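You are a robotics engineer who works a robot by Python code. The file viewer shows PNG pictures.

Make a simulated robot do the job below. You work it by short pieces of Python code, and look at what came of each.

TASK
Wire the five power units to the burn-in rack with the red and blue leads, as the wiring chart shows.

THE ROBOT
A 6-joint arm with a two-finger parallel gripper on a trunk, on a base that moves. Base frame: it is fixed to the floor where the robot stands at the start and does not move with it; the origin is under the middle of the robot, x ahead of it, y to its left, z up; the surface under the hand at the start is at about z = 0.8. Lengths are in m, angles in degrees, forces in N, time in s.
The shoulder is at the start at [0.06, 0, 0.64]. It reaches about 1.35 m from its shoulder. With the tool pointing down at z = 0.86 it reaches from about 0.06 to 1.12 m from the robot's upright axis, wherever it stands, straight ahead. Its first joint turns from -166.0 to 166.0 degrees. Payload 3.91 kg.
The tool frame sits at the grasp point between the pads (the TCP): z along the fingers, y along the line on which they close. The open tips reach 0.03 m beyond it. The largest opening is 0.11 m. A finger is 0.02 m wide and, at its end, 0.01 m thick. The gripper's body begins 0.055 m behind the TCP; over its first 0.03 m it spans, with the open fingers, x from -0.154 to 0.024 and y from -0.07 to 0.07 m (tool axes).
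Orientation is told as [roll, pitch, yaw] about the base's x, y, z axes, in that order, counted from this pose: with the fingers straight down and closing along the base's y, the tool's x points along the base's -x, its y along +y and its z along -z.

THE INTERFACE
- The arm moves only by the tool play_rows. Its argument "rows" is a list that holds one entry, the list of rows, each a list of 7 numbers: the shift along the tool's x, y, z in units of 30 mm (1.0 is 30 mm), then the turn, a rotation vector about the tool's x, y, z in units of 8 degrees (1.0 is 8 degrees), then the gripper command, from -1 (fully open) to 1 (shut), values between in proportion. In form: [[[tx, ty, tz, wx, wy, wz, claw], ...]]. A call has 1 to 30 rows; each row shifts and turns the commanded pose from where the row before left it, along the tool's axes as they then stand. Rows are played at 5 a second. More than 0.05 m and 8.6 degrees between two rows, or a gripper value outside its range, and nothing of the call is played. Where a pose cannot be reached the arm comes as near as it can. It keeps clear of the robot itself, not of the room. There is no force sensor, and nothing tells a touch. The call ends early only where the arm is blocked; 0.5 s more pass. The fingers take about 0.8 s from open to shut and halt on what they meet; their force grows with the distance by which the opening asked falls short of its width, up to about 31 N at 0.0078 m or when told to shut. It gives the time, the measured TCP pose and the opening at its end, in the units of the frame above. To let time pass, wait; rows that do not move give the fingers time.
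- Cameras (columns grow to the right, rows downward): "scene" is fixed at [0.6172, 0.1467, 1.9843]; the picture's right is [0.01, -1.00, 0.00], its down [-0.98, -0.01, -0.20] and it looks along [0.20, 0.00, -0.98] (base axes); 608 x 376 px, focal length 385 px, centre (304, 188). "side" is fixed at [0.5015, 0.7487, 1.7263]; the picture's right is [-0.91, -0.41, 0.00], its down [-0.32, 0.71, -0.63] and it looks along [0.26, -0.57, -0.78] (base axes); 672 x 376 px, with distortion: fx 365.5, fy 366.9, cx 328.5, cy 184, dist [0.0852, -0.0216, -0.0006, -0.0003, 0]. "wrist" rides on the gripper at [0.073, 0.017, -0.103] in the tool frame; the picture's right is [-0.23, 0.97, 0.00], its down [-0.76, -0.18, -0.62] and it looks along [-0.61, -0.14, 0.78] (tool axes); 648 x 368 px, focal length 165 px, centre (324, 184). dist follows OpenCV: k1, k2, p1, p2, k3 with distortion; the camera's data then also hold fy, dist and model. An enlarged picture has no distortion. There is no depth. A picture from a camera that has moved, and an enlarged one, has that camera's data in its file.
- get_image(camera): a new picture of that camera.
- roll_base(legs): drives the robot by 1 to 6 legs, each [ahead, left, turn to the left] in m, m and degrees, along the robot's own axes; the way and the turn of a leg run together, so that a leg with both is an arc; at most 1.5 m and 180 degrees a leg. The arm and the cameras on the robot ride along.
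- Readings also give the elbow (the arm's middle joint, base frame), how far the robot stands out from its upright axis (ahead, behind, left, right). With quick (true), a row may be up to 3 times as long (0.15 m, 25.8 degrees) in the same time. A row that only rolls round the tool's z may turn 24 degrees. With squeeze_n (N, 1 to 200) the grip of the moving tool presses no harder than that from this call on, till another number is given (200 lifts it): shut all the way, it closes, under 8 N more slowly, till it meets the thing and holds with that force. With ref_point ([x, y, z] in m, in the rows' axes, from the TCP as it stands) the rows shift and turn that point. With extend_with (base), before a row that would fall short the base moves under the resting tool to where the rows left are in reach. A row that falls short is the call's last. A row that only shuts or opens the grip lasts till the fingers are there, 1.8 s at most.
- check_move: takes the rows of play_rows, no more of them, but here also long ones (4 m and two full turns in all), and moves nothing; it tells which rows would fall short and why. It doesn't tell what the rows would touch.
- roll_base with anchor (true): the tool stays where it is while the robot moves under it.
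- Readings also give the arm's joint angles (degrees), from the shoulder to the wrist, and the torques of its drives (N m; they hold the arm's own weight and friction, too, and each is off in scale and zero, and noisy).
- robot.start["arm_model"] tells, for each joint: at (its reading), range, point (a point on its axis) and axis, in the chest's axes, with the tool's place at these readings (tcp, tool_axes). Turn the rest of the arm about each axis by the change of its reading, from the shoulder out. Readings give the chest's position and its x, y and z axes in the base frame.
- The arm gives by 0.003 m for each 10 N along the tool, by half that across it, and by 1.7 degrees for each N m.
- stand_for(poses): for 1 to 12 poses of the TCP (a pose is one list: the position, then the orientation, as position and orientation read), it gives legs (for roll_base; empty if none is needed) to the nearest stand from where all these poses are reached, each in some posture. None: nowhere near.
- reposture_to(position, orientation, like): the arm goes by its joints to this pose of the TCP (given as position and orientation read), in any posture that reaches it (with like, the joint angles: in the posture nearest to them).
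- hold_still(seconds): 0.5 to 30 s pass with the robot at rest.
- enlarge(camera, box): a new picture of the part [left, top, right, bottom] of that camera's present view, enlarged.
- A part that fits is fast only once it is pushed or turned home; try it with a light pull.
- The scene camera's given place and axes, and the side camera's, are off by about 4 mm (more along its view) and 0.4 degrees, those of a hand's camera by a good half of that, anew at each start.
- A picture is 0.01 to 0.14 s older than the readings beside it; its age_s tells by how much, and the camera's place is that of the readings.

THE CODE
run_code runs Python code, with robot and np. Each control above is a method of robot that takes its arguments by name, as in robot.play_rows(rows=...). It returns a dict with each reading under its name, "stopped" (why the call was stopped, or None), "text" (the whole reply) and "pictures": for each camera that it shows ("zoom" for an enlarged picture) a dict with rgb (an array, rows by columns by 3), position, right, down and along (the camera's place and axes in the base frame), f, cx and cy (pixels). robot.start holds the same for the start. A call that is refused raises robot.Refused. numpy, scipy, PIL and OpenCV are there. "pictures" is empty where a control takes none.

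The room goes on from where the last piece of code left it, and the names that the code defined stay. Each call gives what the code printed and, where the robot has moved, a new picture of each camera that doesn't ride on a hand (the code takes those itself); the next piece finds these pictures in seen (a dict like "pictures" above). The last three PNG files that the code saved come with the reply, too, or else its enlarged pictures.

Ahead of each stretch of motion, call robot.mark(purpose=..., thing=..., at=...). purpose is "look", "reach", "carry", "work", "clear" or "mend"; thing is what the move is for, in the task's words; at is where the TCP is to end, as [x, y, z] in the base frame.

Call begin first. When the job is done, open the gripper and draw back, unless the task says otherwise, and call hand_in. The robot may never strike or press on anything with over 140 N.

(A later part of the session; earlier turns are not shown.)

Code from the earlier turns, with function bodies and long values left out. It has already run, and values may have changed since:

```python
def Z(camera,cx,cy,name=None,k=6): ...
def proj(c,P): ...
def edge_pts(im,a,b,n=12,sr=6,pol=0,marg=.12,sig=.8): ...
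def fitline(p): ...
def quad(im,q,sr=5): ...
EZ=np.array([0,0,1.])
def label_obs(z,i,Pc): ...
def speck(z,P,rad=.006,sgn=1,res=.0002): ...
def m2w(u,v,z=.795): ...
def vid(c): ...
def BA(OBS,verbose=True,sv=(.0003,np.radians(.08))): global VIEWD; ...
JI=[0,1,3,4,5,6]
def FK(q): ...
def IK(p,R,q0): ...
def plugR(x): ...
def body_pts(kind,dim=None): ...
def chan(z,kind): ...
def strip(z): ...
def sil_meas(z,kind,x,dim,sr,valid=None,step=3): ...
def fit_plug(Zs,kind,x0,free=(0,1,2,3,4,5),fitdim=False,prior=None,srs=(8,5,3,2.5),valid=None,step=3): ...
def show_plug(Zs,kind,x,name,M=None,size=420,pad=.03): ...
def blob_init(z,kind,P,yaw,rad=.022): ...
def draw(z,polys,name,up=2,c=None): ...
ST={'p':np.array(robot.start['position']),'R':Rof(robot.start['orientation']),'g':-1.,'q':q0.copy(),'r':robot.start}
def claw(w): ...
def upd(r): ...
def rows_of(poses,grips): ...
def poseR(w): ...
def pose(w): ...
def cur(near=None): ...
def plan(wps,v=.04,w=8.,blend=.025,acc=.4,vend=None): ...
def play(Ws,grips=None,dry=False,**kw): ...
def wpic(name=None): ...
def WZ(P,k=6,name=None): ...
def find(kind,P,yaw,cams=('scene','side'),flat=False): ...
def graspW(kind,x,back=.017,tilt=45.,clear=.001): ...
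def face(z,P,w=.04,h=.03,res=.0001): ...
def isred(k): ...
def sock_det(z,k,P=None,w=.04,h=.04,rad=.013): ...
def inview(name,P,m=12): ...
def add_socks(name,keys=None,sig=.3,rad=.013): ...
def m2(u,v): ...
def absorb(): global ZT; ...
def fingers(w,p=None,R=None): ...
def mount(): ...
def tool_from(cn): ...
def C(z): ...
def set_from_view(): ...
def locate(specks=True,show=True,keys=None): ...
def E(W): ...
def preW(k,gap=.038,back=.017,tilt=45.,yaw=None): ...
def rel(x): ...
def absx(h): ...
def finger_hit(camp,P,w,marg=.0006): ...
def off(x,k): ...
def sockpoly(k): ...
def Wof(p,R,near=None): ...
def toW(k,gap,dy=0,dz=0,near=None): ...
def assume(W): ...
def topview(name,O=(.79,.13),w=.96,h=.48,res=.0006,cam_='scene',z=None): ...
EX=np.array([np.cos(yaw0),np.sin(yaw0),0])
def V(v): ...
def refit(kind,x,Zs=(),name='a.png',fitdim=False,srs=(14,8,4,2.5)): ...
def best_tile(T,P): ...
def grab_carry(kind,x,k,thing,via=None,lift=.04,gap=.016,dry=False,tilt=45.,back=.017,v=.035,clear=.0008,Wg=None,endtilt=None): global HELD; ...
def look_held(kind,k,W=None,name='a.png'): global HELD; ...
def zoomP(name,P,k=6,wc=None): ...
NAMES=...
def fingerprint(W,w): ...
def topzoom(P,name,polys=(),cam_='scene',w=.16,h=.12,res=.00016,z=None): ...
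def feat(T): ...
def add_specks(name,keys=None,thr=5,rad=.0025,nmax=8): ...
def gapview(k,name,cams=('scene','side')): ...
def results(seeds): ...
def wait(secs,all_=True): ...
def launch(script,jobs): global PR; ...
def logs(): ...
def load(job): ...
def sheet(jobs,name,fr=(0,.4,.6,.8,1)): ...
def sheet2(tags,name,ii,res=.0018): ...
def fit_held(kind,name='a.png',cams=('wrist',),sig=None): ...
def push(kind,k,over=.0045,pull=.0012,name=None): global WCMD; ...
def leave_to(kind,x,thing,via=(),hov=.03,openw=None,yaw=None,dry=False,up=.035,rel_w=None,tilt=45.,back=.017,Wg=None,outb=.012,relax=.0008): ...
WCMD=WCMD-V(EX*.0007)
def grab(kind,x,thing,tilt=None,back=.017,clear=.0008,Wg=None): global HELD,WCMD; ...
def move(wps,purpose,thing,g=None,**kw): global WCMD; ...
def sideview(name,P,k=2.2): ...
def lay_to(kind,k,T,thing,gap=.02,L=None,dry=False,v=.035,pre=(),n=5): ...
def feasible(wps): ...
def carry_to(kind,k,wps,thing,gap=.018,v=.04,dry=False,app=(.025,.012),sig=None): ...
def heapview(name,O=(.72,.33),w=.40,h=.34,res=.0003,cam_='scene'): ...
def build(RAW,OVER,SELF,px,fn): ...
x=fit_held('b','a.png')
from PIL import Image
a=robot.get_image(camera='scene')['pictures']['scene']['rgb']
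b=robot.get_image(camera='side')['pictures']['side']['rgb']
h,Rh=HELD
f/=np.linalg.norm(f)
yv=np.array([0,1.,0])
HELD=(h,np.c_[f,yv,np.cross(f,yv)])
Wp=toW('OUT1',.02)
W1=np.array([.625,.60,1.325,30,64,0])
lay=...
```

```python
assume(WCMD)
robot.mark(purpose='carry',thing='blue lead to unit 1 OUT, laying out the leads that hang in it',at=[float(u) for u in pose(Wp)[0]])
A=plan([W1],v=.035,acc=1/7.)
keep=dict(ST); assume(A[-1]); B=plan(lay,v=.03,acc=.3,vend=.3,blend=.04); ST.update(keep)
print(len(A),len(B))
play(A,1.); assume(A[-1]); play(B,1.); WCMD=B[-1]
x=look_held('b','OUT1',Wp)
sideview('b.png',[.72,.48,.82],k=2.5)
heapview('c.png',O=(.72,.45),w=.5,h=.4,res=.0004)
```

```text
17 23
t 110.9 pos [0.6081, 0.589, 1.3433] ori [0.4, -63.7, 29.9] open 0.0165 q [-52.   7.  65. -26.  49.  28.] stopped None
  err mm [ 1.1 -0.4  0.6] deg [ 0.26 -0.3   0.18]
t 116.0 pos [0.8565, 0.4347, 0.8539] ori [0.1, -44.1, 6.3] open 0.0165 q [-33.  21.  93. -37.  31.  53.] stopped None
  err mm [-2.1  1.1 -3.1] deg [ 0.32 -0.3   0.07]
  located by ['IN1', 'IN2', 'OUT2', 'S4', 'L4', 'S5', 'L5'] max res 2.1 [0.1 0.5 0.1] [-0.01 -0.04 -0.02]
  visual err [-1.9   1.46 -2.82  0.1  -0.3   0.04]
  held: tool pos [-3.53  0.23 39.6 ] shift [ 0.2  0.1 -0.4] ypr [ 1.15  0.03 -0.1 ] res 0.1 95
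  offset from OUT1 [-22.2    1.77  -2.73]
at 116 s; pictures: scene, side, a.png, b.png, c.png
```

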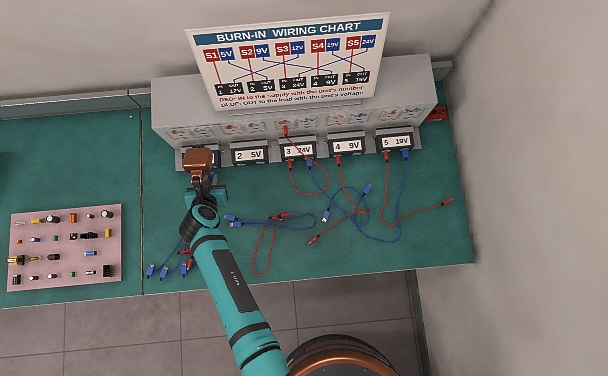

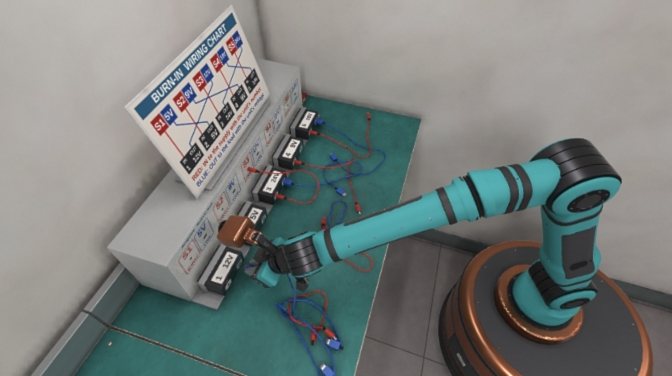

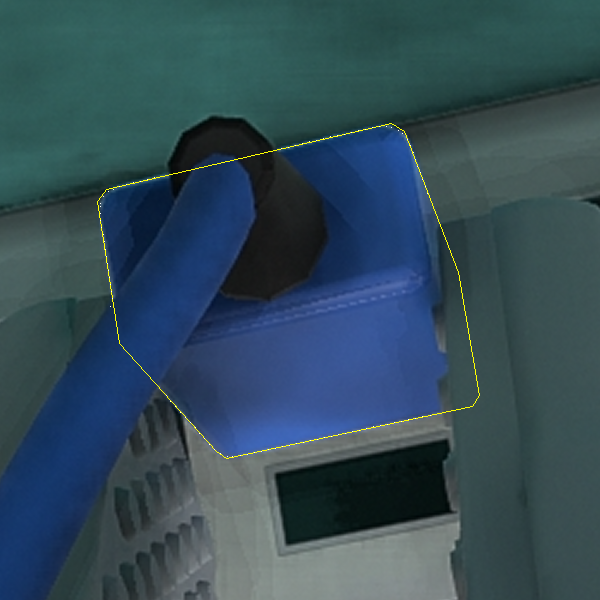

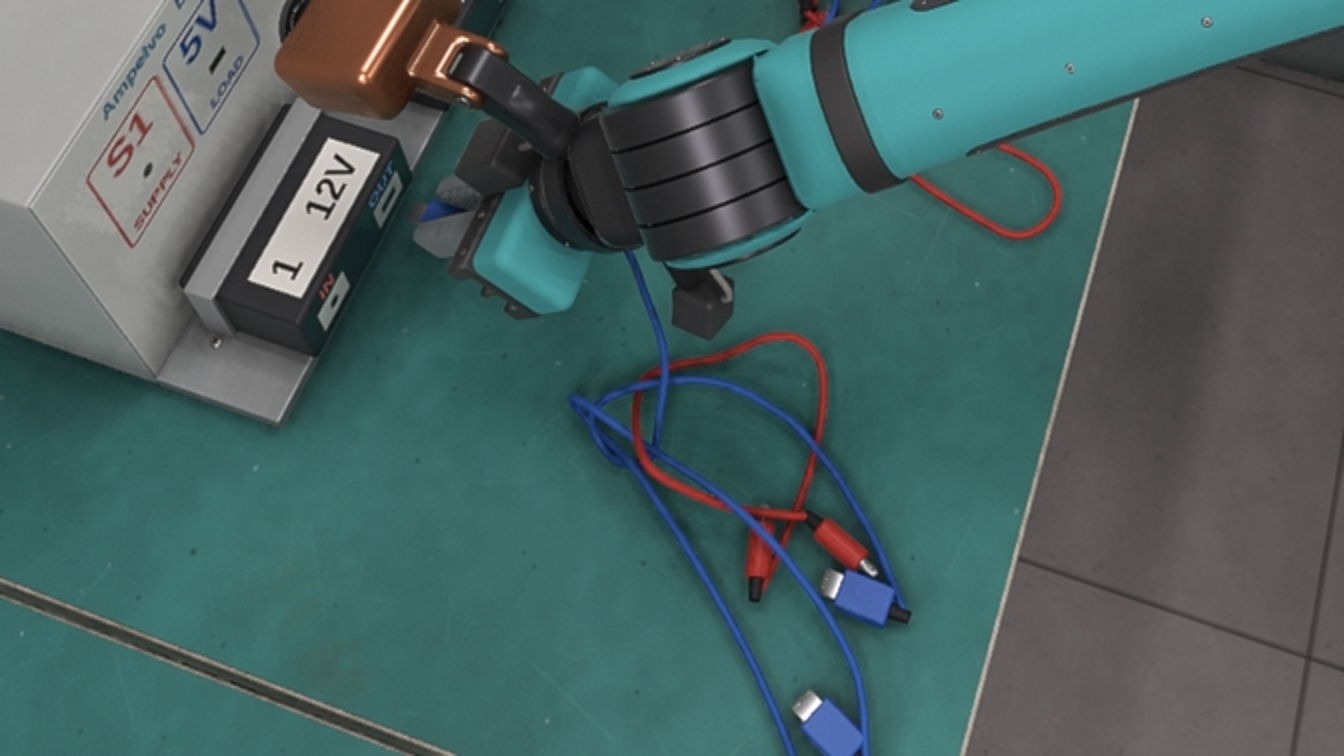

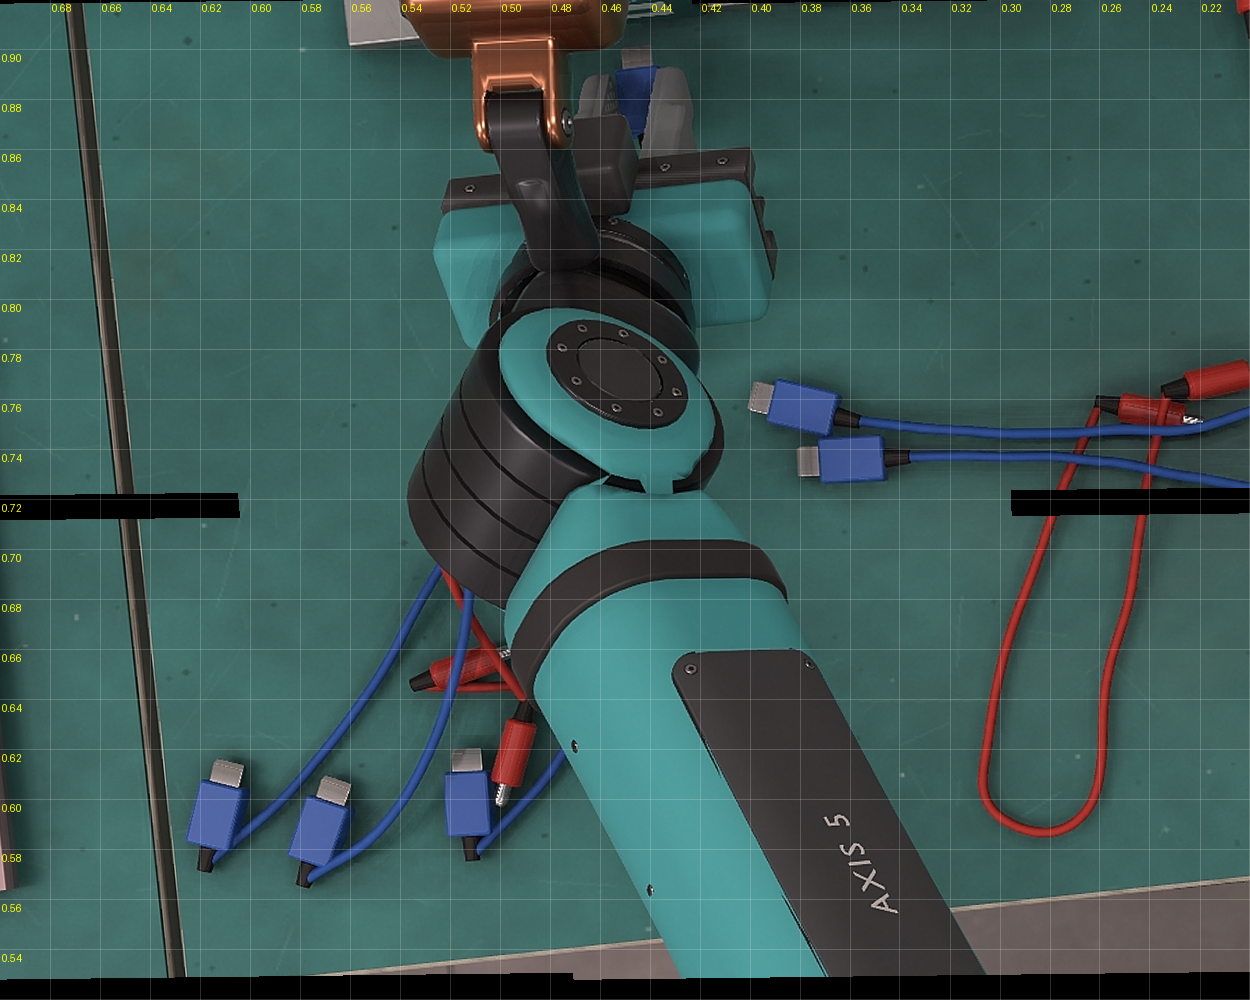

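```python
x=push('b','OUT1')
gapview('OUT1','a.png')
sideview('b.png',[.70,.52,.81],k=4)
Z('side',*proj(C(zoomP('side',[.7,.5,.8],k=1.0001)),[.74,.52,.81]),None,k=6) if False else None
z=zoomP('side',[.73,.51,.81],6); Image.fromarray(z['rgb']).resize((1344,756),Image.BICUBIC).save('c.png')
```

```text
t 118.3 pos [0.8792, 0.436, 0.857] ori [0.0, -44.0, 5.4] open 0.0165 q [-32.  22.  90. -36.  32.  51.] stopped None
  err mm [ 1.4 -0.1  0.1] deg [ 0.4  -0.12 -0.14]
  torque change [ 1.84 -2.89 -0.09 -1.03 -0.04 -0.1  -0.16]
  located by ['IN1', 'IN2', 'OUT2', 'S4', 'L4', 'S5', 'L5'] max res 2.3 [ 0.9 -0.1 -0.4] [ 0.15 -0.04 -0.08]
  visual err [ 1.1   0.05  0.42  0.29 -0.35 -0.09]
  held: tool pos [-3.51  0.47 39.56] shift [ 0.   0.2 -0. ] ypr [0.91 0.35 0.06] res 0.15 80
  offset from OUT1 [-0.16  0.27  0.34]
at 118 s; pictures: scene, side, a.png, b.png, c.png
```

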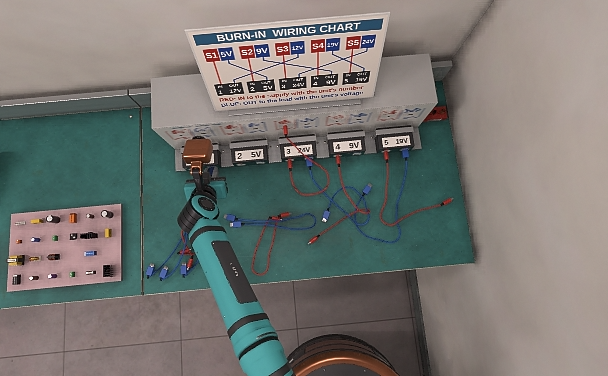

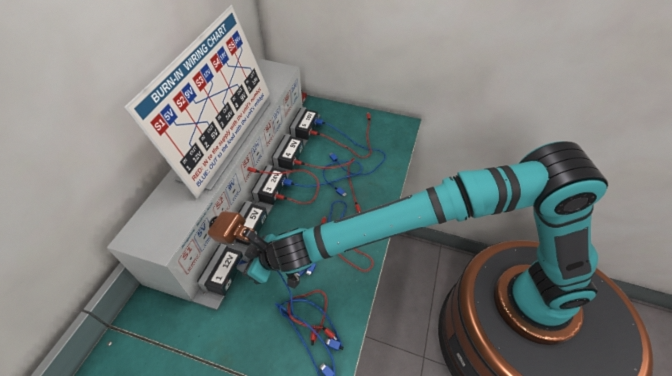

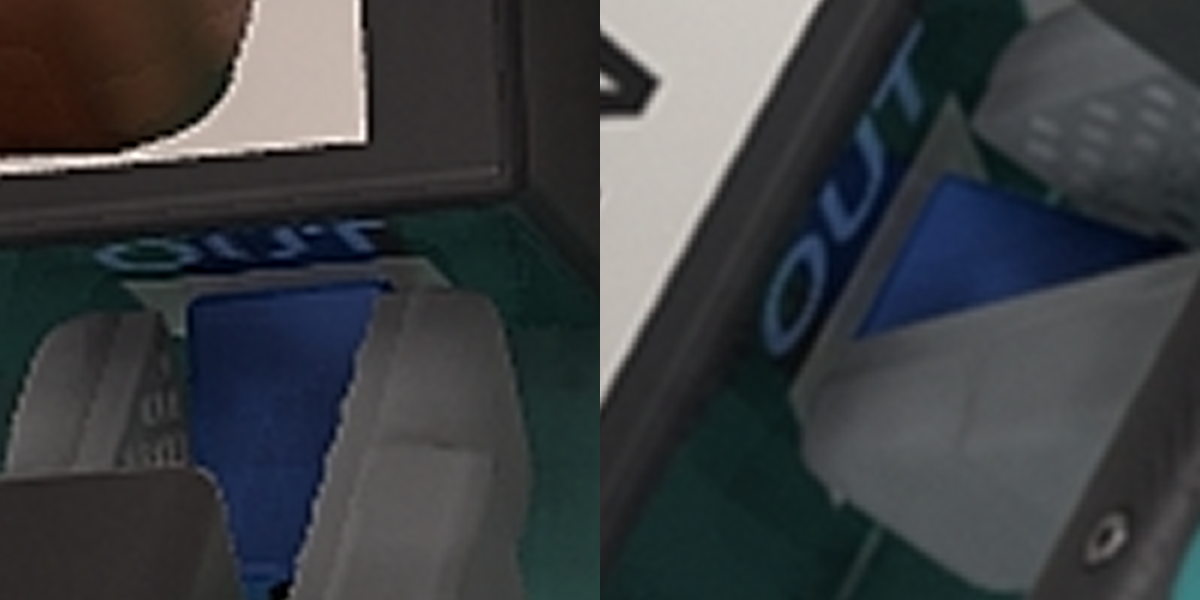

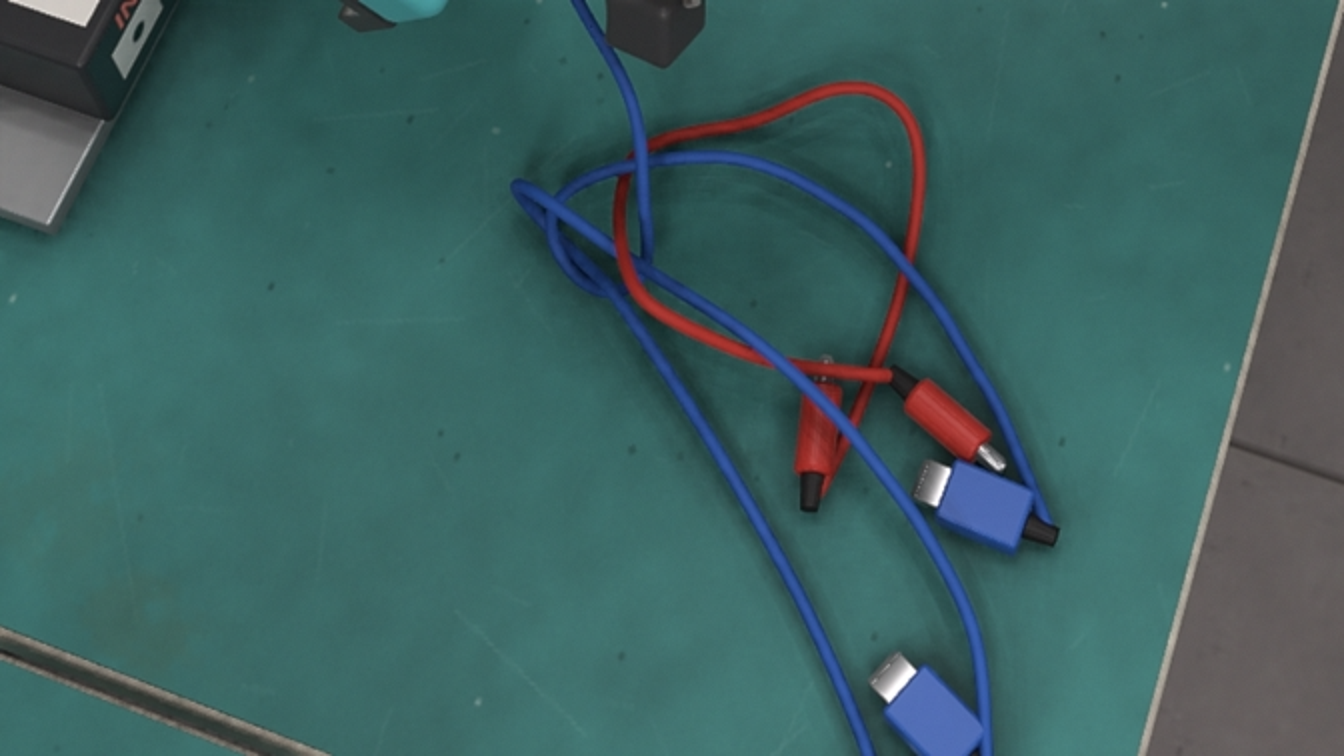

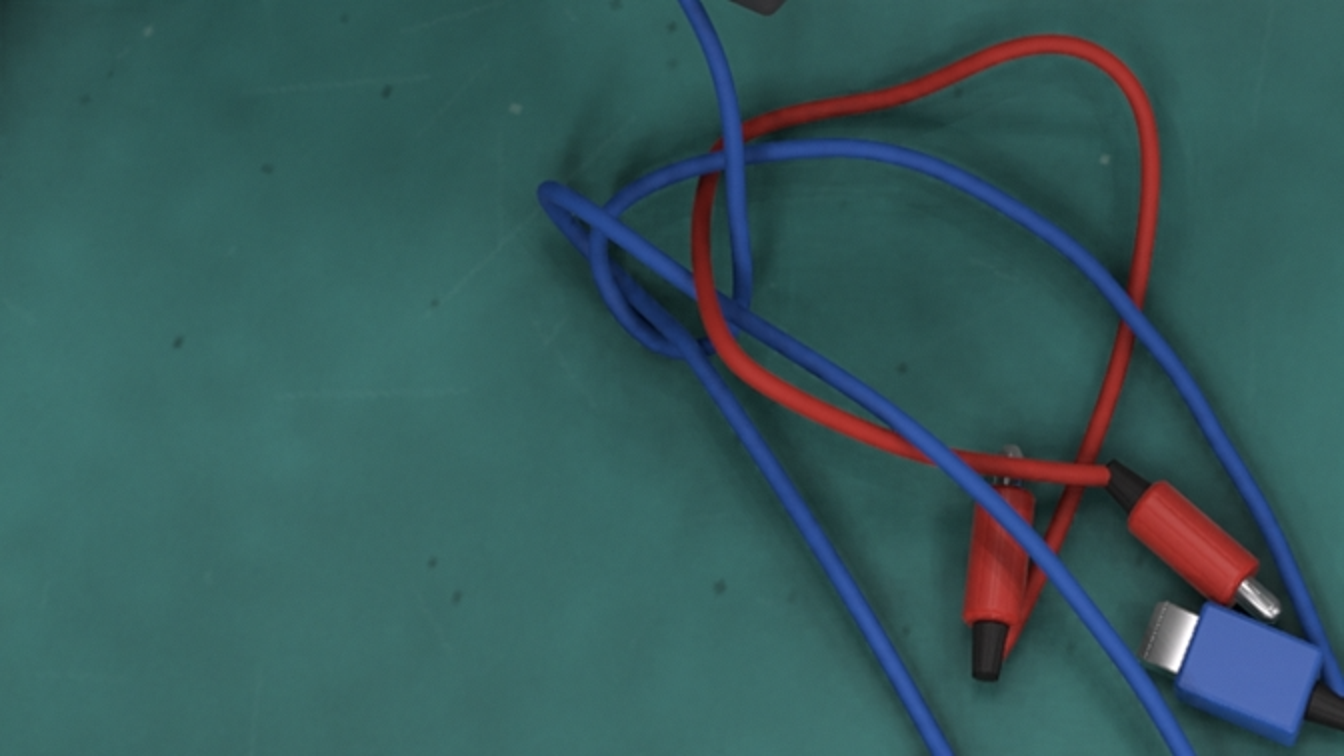

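```python
def jt(F,q=None):
    q=ST['q'] if q is None else q; p0,R0_,_=FK(q); out=[]
    P=lambda q:(lambda a:a[0]+a[1]@np.array([-.004,0,.04]))(FK(q))
    for j in range(6):
        d=np.zeros(6); d[j]=.01; out.append((P(q+d)-P(q))@F/np.radians(.01))
    return np.array(out)
print(JI,jt(-EX*4).round(2))
heapview('a.png',O=(.68,.52),w=.3,h=.28,res=.00024,cam_='side')
z=zoomP('side',[.61,.55,.805],6); Image.fromarray(z['rgb']).resize((1344,756),Image.BICUBIC).save('b.png')
z=zoomP('scene',[.64,.54,.805],6); Image.fromarray(z['rgb']).resize((1216,752),Image.BICUBIC).save('c.png')
```

```text
[0, 1, 3, 4, 5, 6] [-1.38 -0.7   1.2   0.28  0.44  0.  ]
at 118 s; pictures: a.png, b.png, c.png
```

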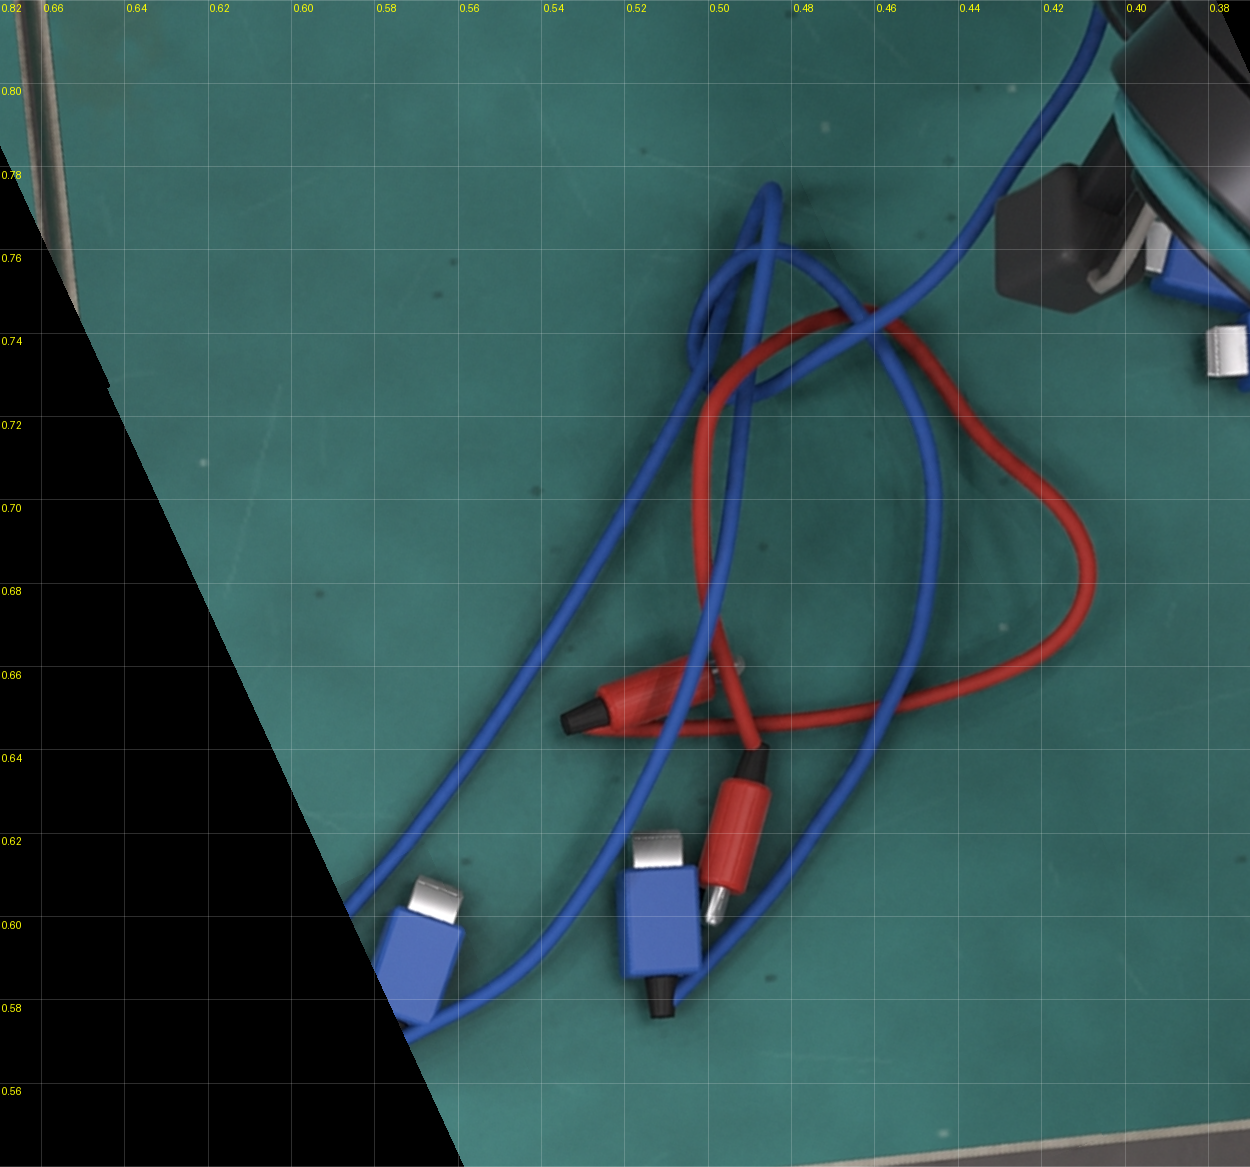

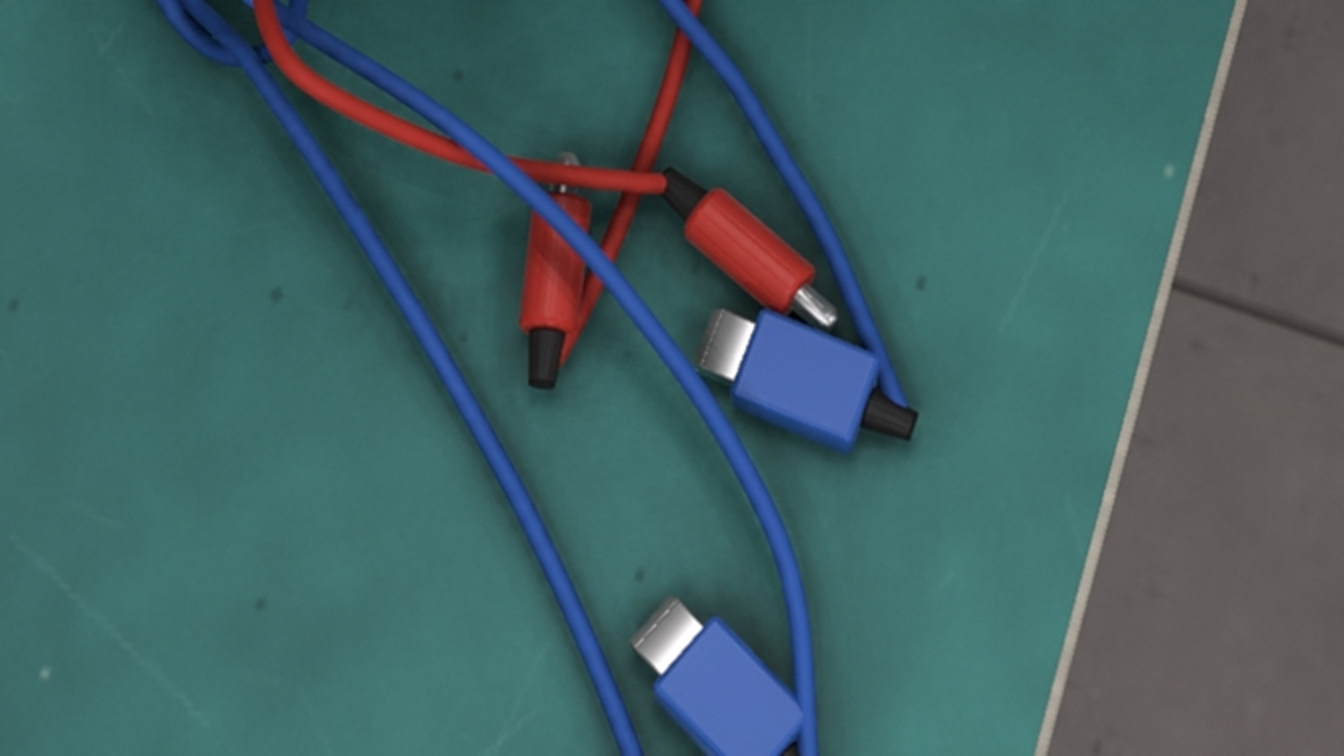

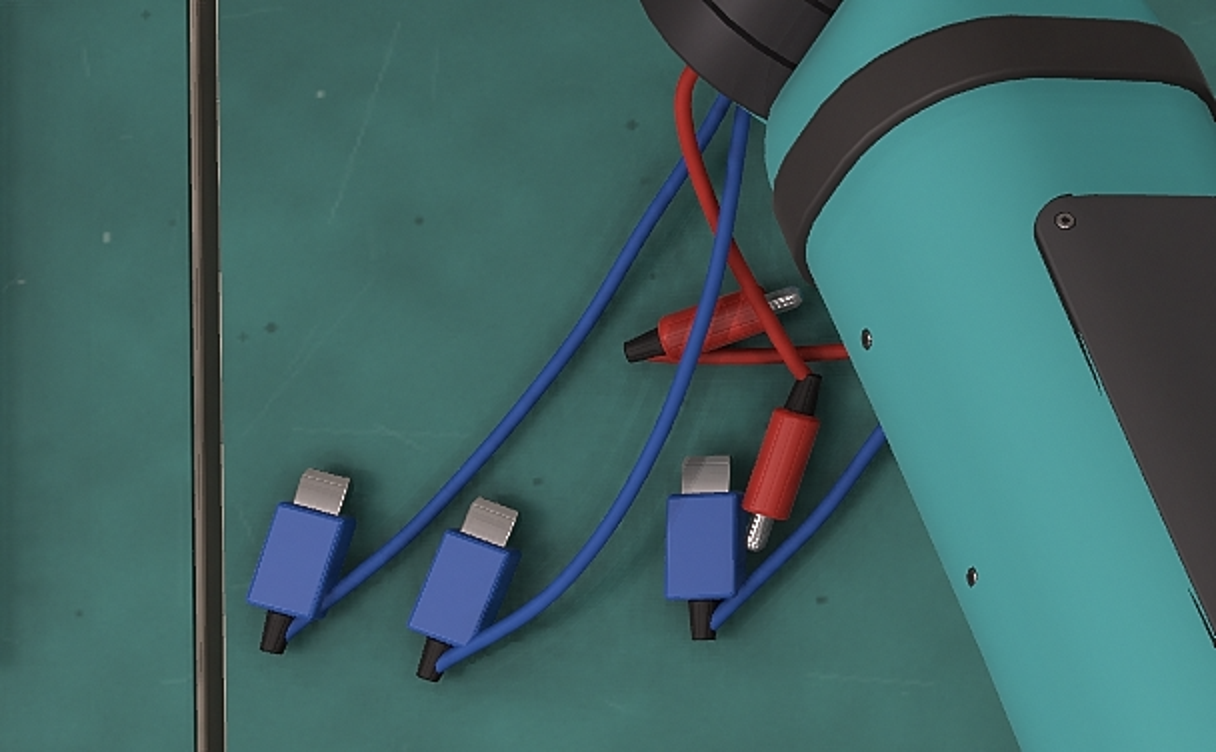

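```python
def pulltest(kind,k,d=.0015):
    global WCMD
    tq0=np.array(ST['r']['joint torques']); assume(WCMD); W=WCMD+V(-EX*d)
    robot.mark(purpose='work',thing='light pull on the plug in %s'%NAMES[k],at=[float(v) for v in pose(W)[0]])
    r=play(np.array([W]),1.); WCMD=W
    print('  torque change',(np.array(r['joint torques'])-tq0)[JI].round(2),'4N would give',jt(-EX*4).round(2))
    return look_held(kind,k,W,None)
x=pulltest('b','OUT1')
```

```text
t 118.6 pos [0.8791, 0.436, 0.8568] ori [0.0, -43.9, 5.3] open 0.0165 q [-32.  22.  90. -36.  32.  51.] stopped None
  err mm [ 2.8  0.  -0.1] deg [ 0.3  -0.22 -0.14]
  torque change [-1.8  -0.48  1.32  0.35  0.45 -0.08] 4N would give [-1.38 -0.71  1.2   0.28  0.44  0.  ]
  located by ['IN1', 'IN2', 'OUT2', 'S4', 'L4', 'S5', 'L5'] max res 2.3 [ 0.5  0.9 -0.1] [ 0.04  0.06 -0.02]
  visual err [ 2.58  0.21  0.34  0.31 -0.19 -0.1 ]
  held: tool pos [-3.46  0.43 39.48] shift [ 0.  -0.  -0.1] ypr [0.76 0.21 0.01] res 0.13 90
  offset from OUT1 [-0.25  0.23  0.33]
at 119 s; pictures: scene, side, 1122_zoom.png, 1123_zoom.png, 1124_zoom.png
```

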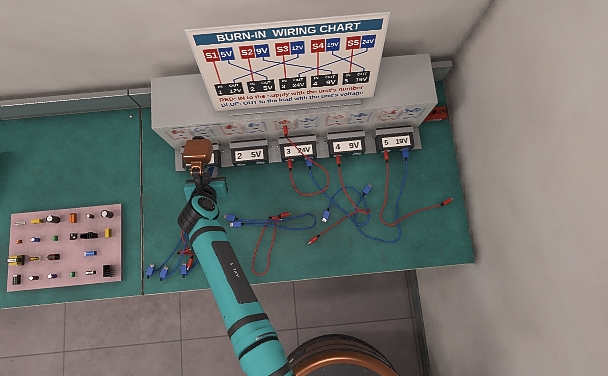

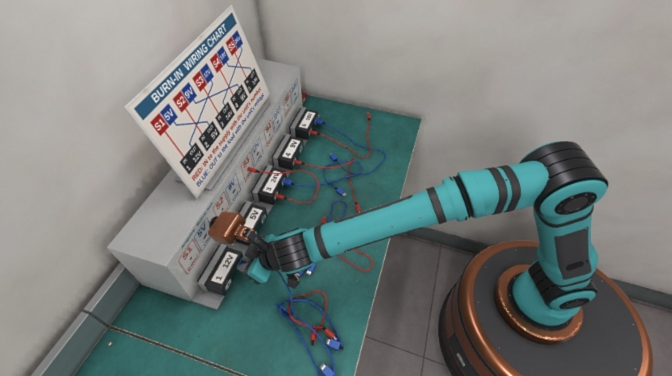

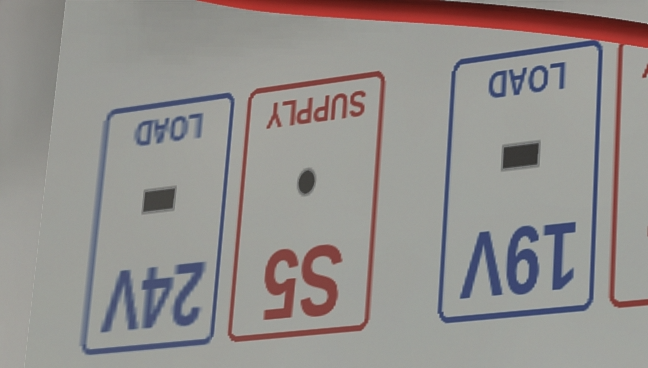

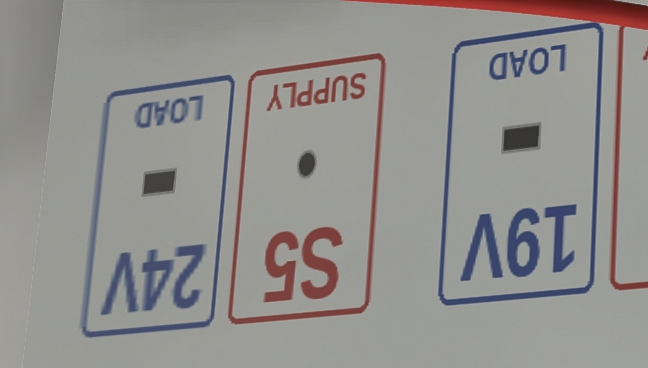

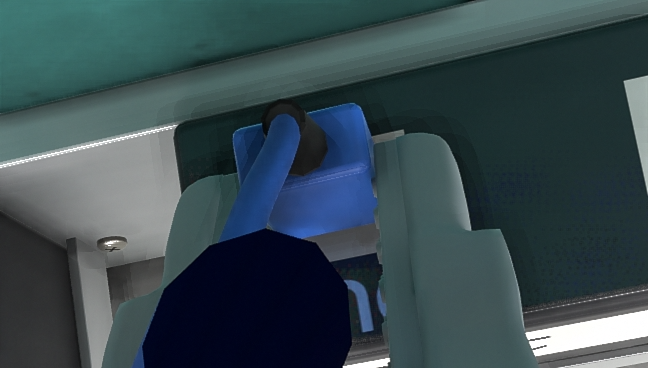

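```python
xP2,ZP2,_=find('b',(.736,.363),91,cams=('scene',),flat=True)
xP1,ZP1,_=find('b',(.757,.382),80,cams=('scene',),flat=True)
Wg=graspW('b',xP2,back=.0195,clear=.0036)
topzoom((.745,.35),'a.png',polys=fingerprint(Wg,.025),w=.12,h=.08,res=.0001)
heapview('b.png',O=(.76,.15),w=.5,h=.4,res=.0004)
```

```text
b [0.7356 0.3718 0.8057] [92.9 -0.  -0. ] res 0.34 53
b [0.7597 0.3907 0.8057] [76.4 -0.  -0. ] res 0.12 52
at 119 s; pictures: a.png, b.png
```

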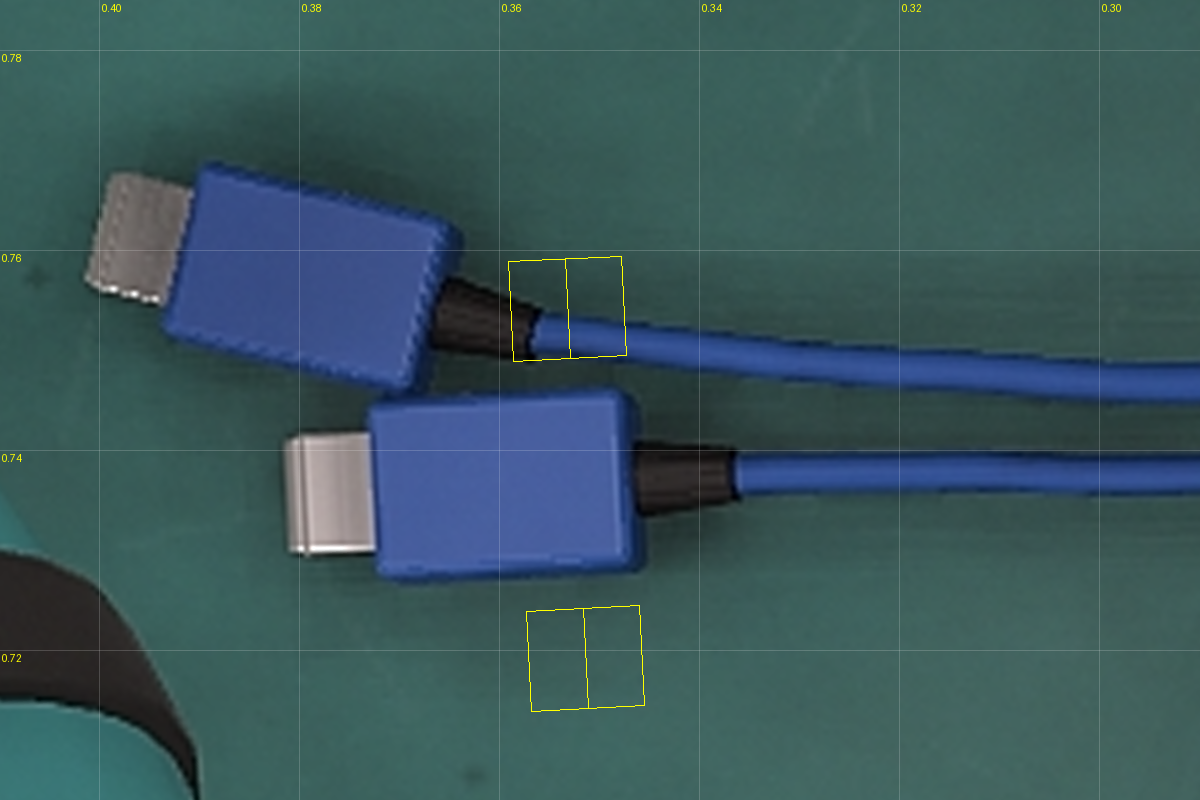

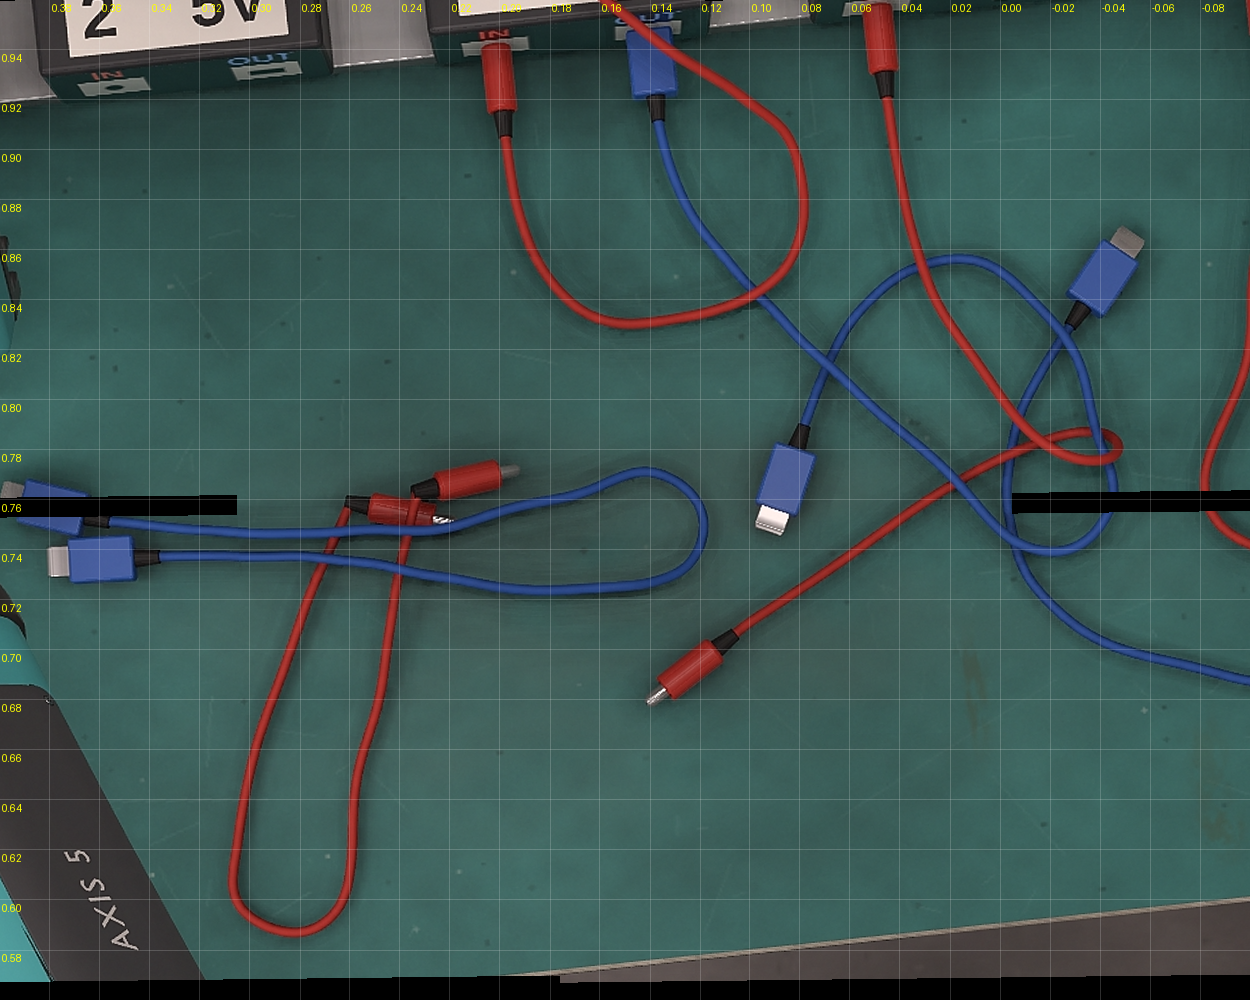

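```python
leave_to('b',xP2,'blue plug of the free lead for unit 4',Wg=Wg.copy(),openw=.025,relax=.0025,via=[[.80,.40,.885,45,45,0]])
xP=refit('b',xP2,ZP2)
Wg=graspW('b',xP,back=.0195,clear=.0034); print(Wg,cur())
gapview('OUT1','b.png')
```

```text
t 119.3 pos [0.8799, 0.435, 0.857] ori [0.0, -44.1, 4.8] open 0.0245 q [-32.  22.  90. -36.  32.  52.] stopped None
  err mm [ 1.2 -1.3  0.1] deg [-0.2  -0.02 -0.14]
t 123.3 pos [0.7385, 0.3366, 0.8626] ori [-0.3, -45.0, 93.0] open 0.0245 q [ -16.   14.  101.   50.   63. -101.] stopped None
  err mm [ 1.3 -1.6 -0.2] deg [-0.14  0.   -0.21]
  located by ['IN2', 'S2'] max res 2.2 [ 1.4 -0.7  0. ] [-0.08  0.15  0.02]
  visual err [ 0.77  0.03  0.57 -0.14  0.11 -0.27]
  plug [0.7361 0.3718 0.8063] [93.3 -0.4  0.1] moved [0.5 0.  0.6] res 0.3 194 
[ 0.7373  0.3523  0.8091 93.2577 45.      0.    ] [ 0.7374  0.3523  0.8399 92.7858 45.1121 -0.266 ]
at 123 s; pictures: scene, side, a.png, b.png
```

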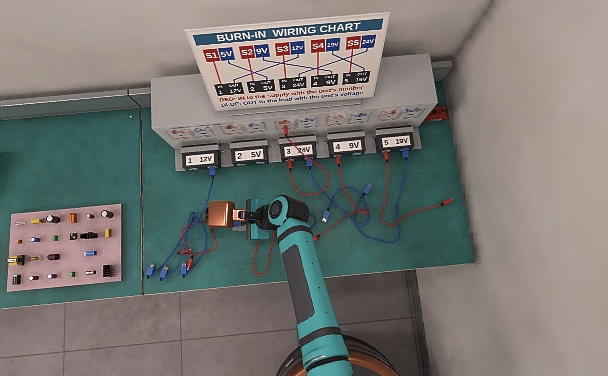

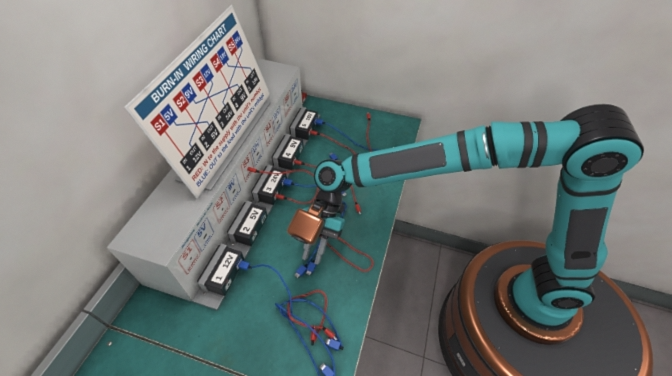

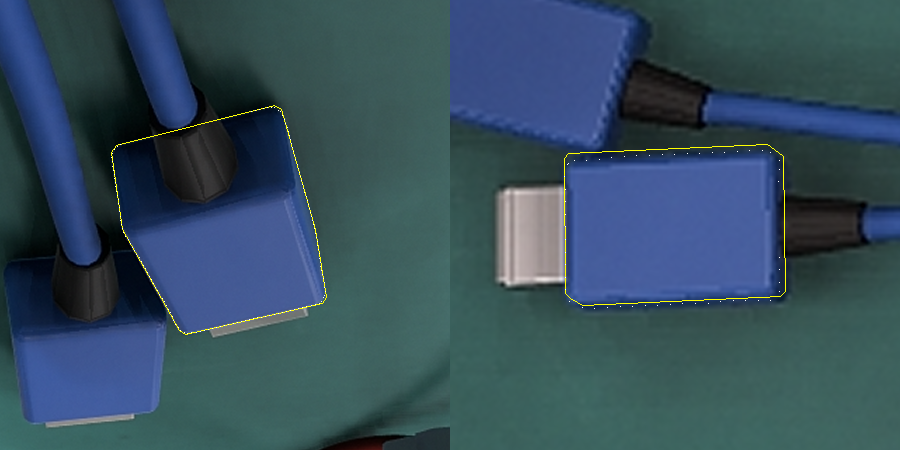

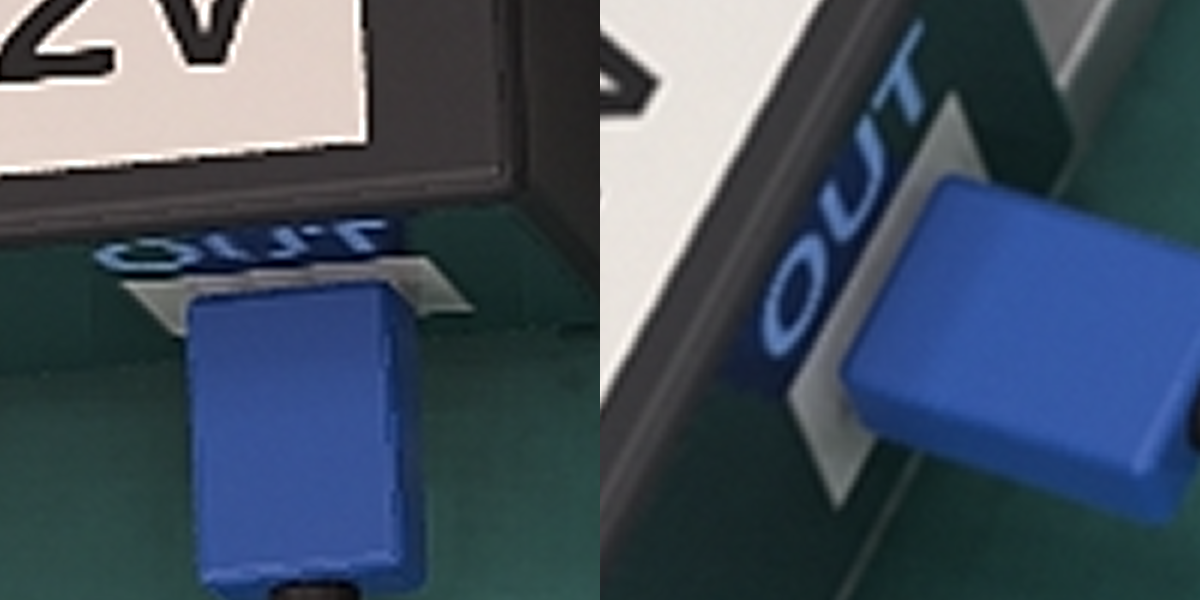

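```python
ok=grab('b',xP,'blue plug of the free lead for unit 4',back=.0195,clear=.0037)
print(ok,HELD)
wpic(); WZ(xP[:3]-plugR(xP)[:,0]*.015,k=4,name='a.png')
```

```text
t 124.7 pos [0.7383, 0.3355, 0.8331] ori [0.4, -45.6, 93.2] open 0.0169 q [ -15.   16.  102.   52.   63. -104.] stopped None
  err mm [ 0.1 -2.5  0.4] deg [0.23 0.23 0.28]
True (array([-0.0049,  0.0003,  0.0427]), array([[-0.7071,  0.    , -0.7071],
       [ 0.    ,  1.    ,  0.    ],
       [ 0.7071,  0.    , -0.7071]]))
at 125 s; pictures: scene, side, a.png
```

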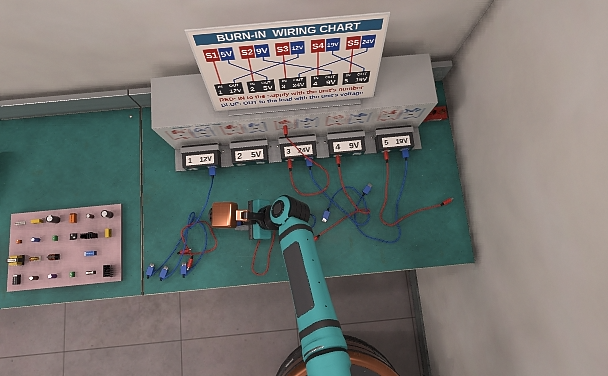

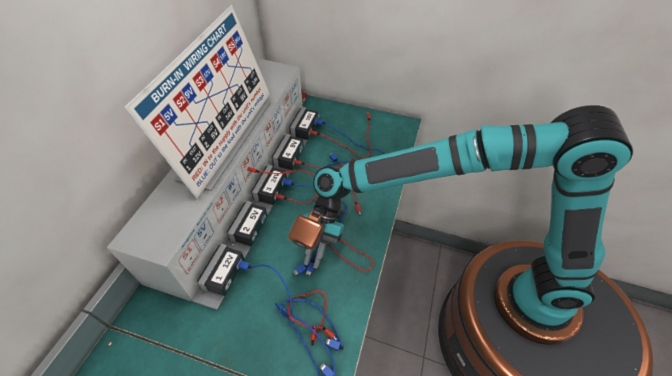

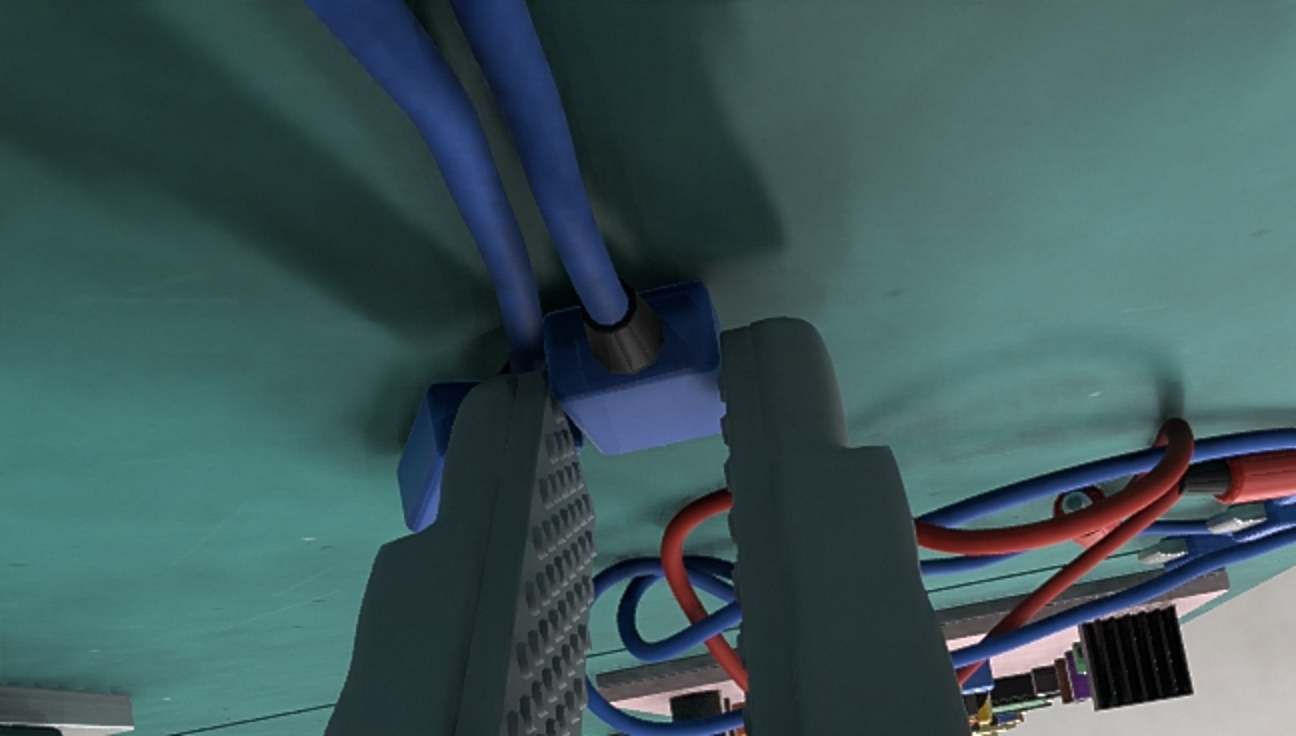

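```python
x=carry_to('b','OUT4',[WCMD+V(EZ*.04),[.725,.26,.95,68,45,0],[.76,.10,.98,32,45,0],[.85,.005,.91,10,45,0]],'blue plug to unit 4 OUT')
heapview('b.png',O=(.76,.2),w=.5,h=.4,res=.0004)
```

```text
t 129.6 pos [0.9059, -0.0142, 0.8575] ori [0.0, -45.0, 6.3] open 0.0169 q [  2.  14. 102.  18.  20. -24.] stopped None
  err mm [ 0.9 -0.  -0.2] deg [ 0.25 -0.    0.  ]
  located by ['L2'] max res 0.0 [ 0.1 -0.  -0.2] [-0.    0.09 -0.01]
  visual err [ 1.98  0.38 -0.47  0.35 -0.   -0.06]
  held: tool pos [-5.56  0.35 44.31] shift [-0.7  0.   1.6] ypr [ 1.45 -0.25 -0.07] res 0.13 104
  offset from OUT4 [-14.36   0.34  -1.13]
at 130 s; pictures: scene, side, a.png, b.png
```

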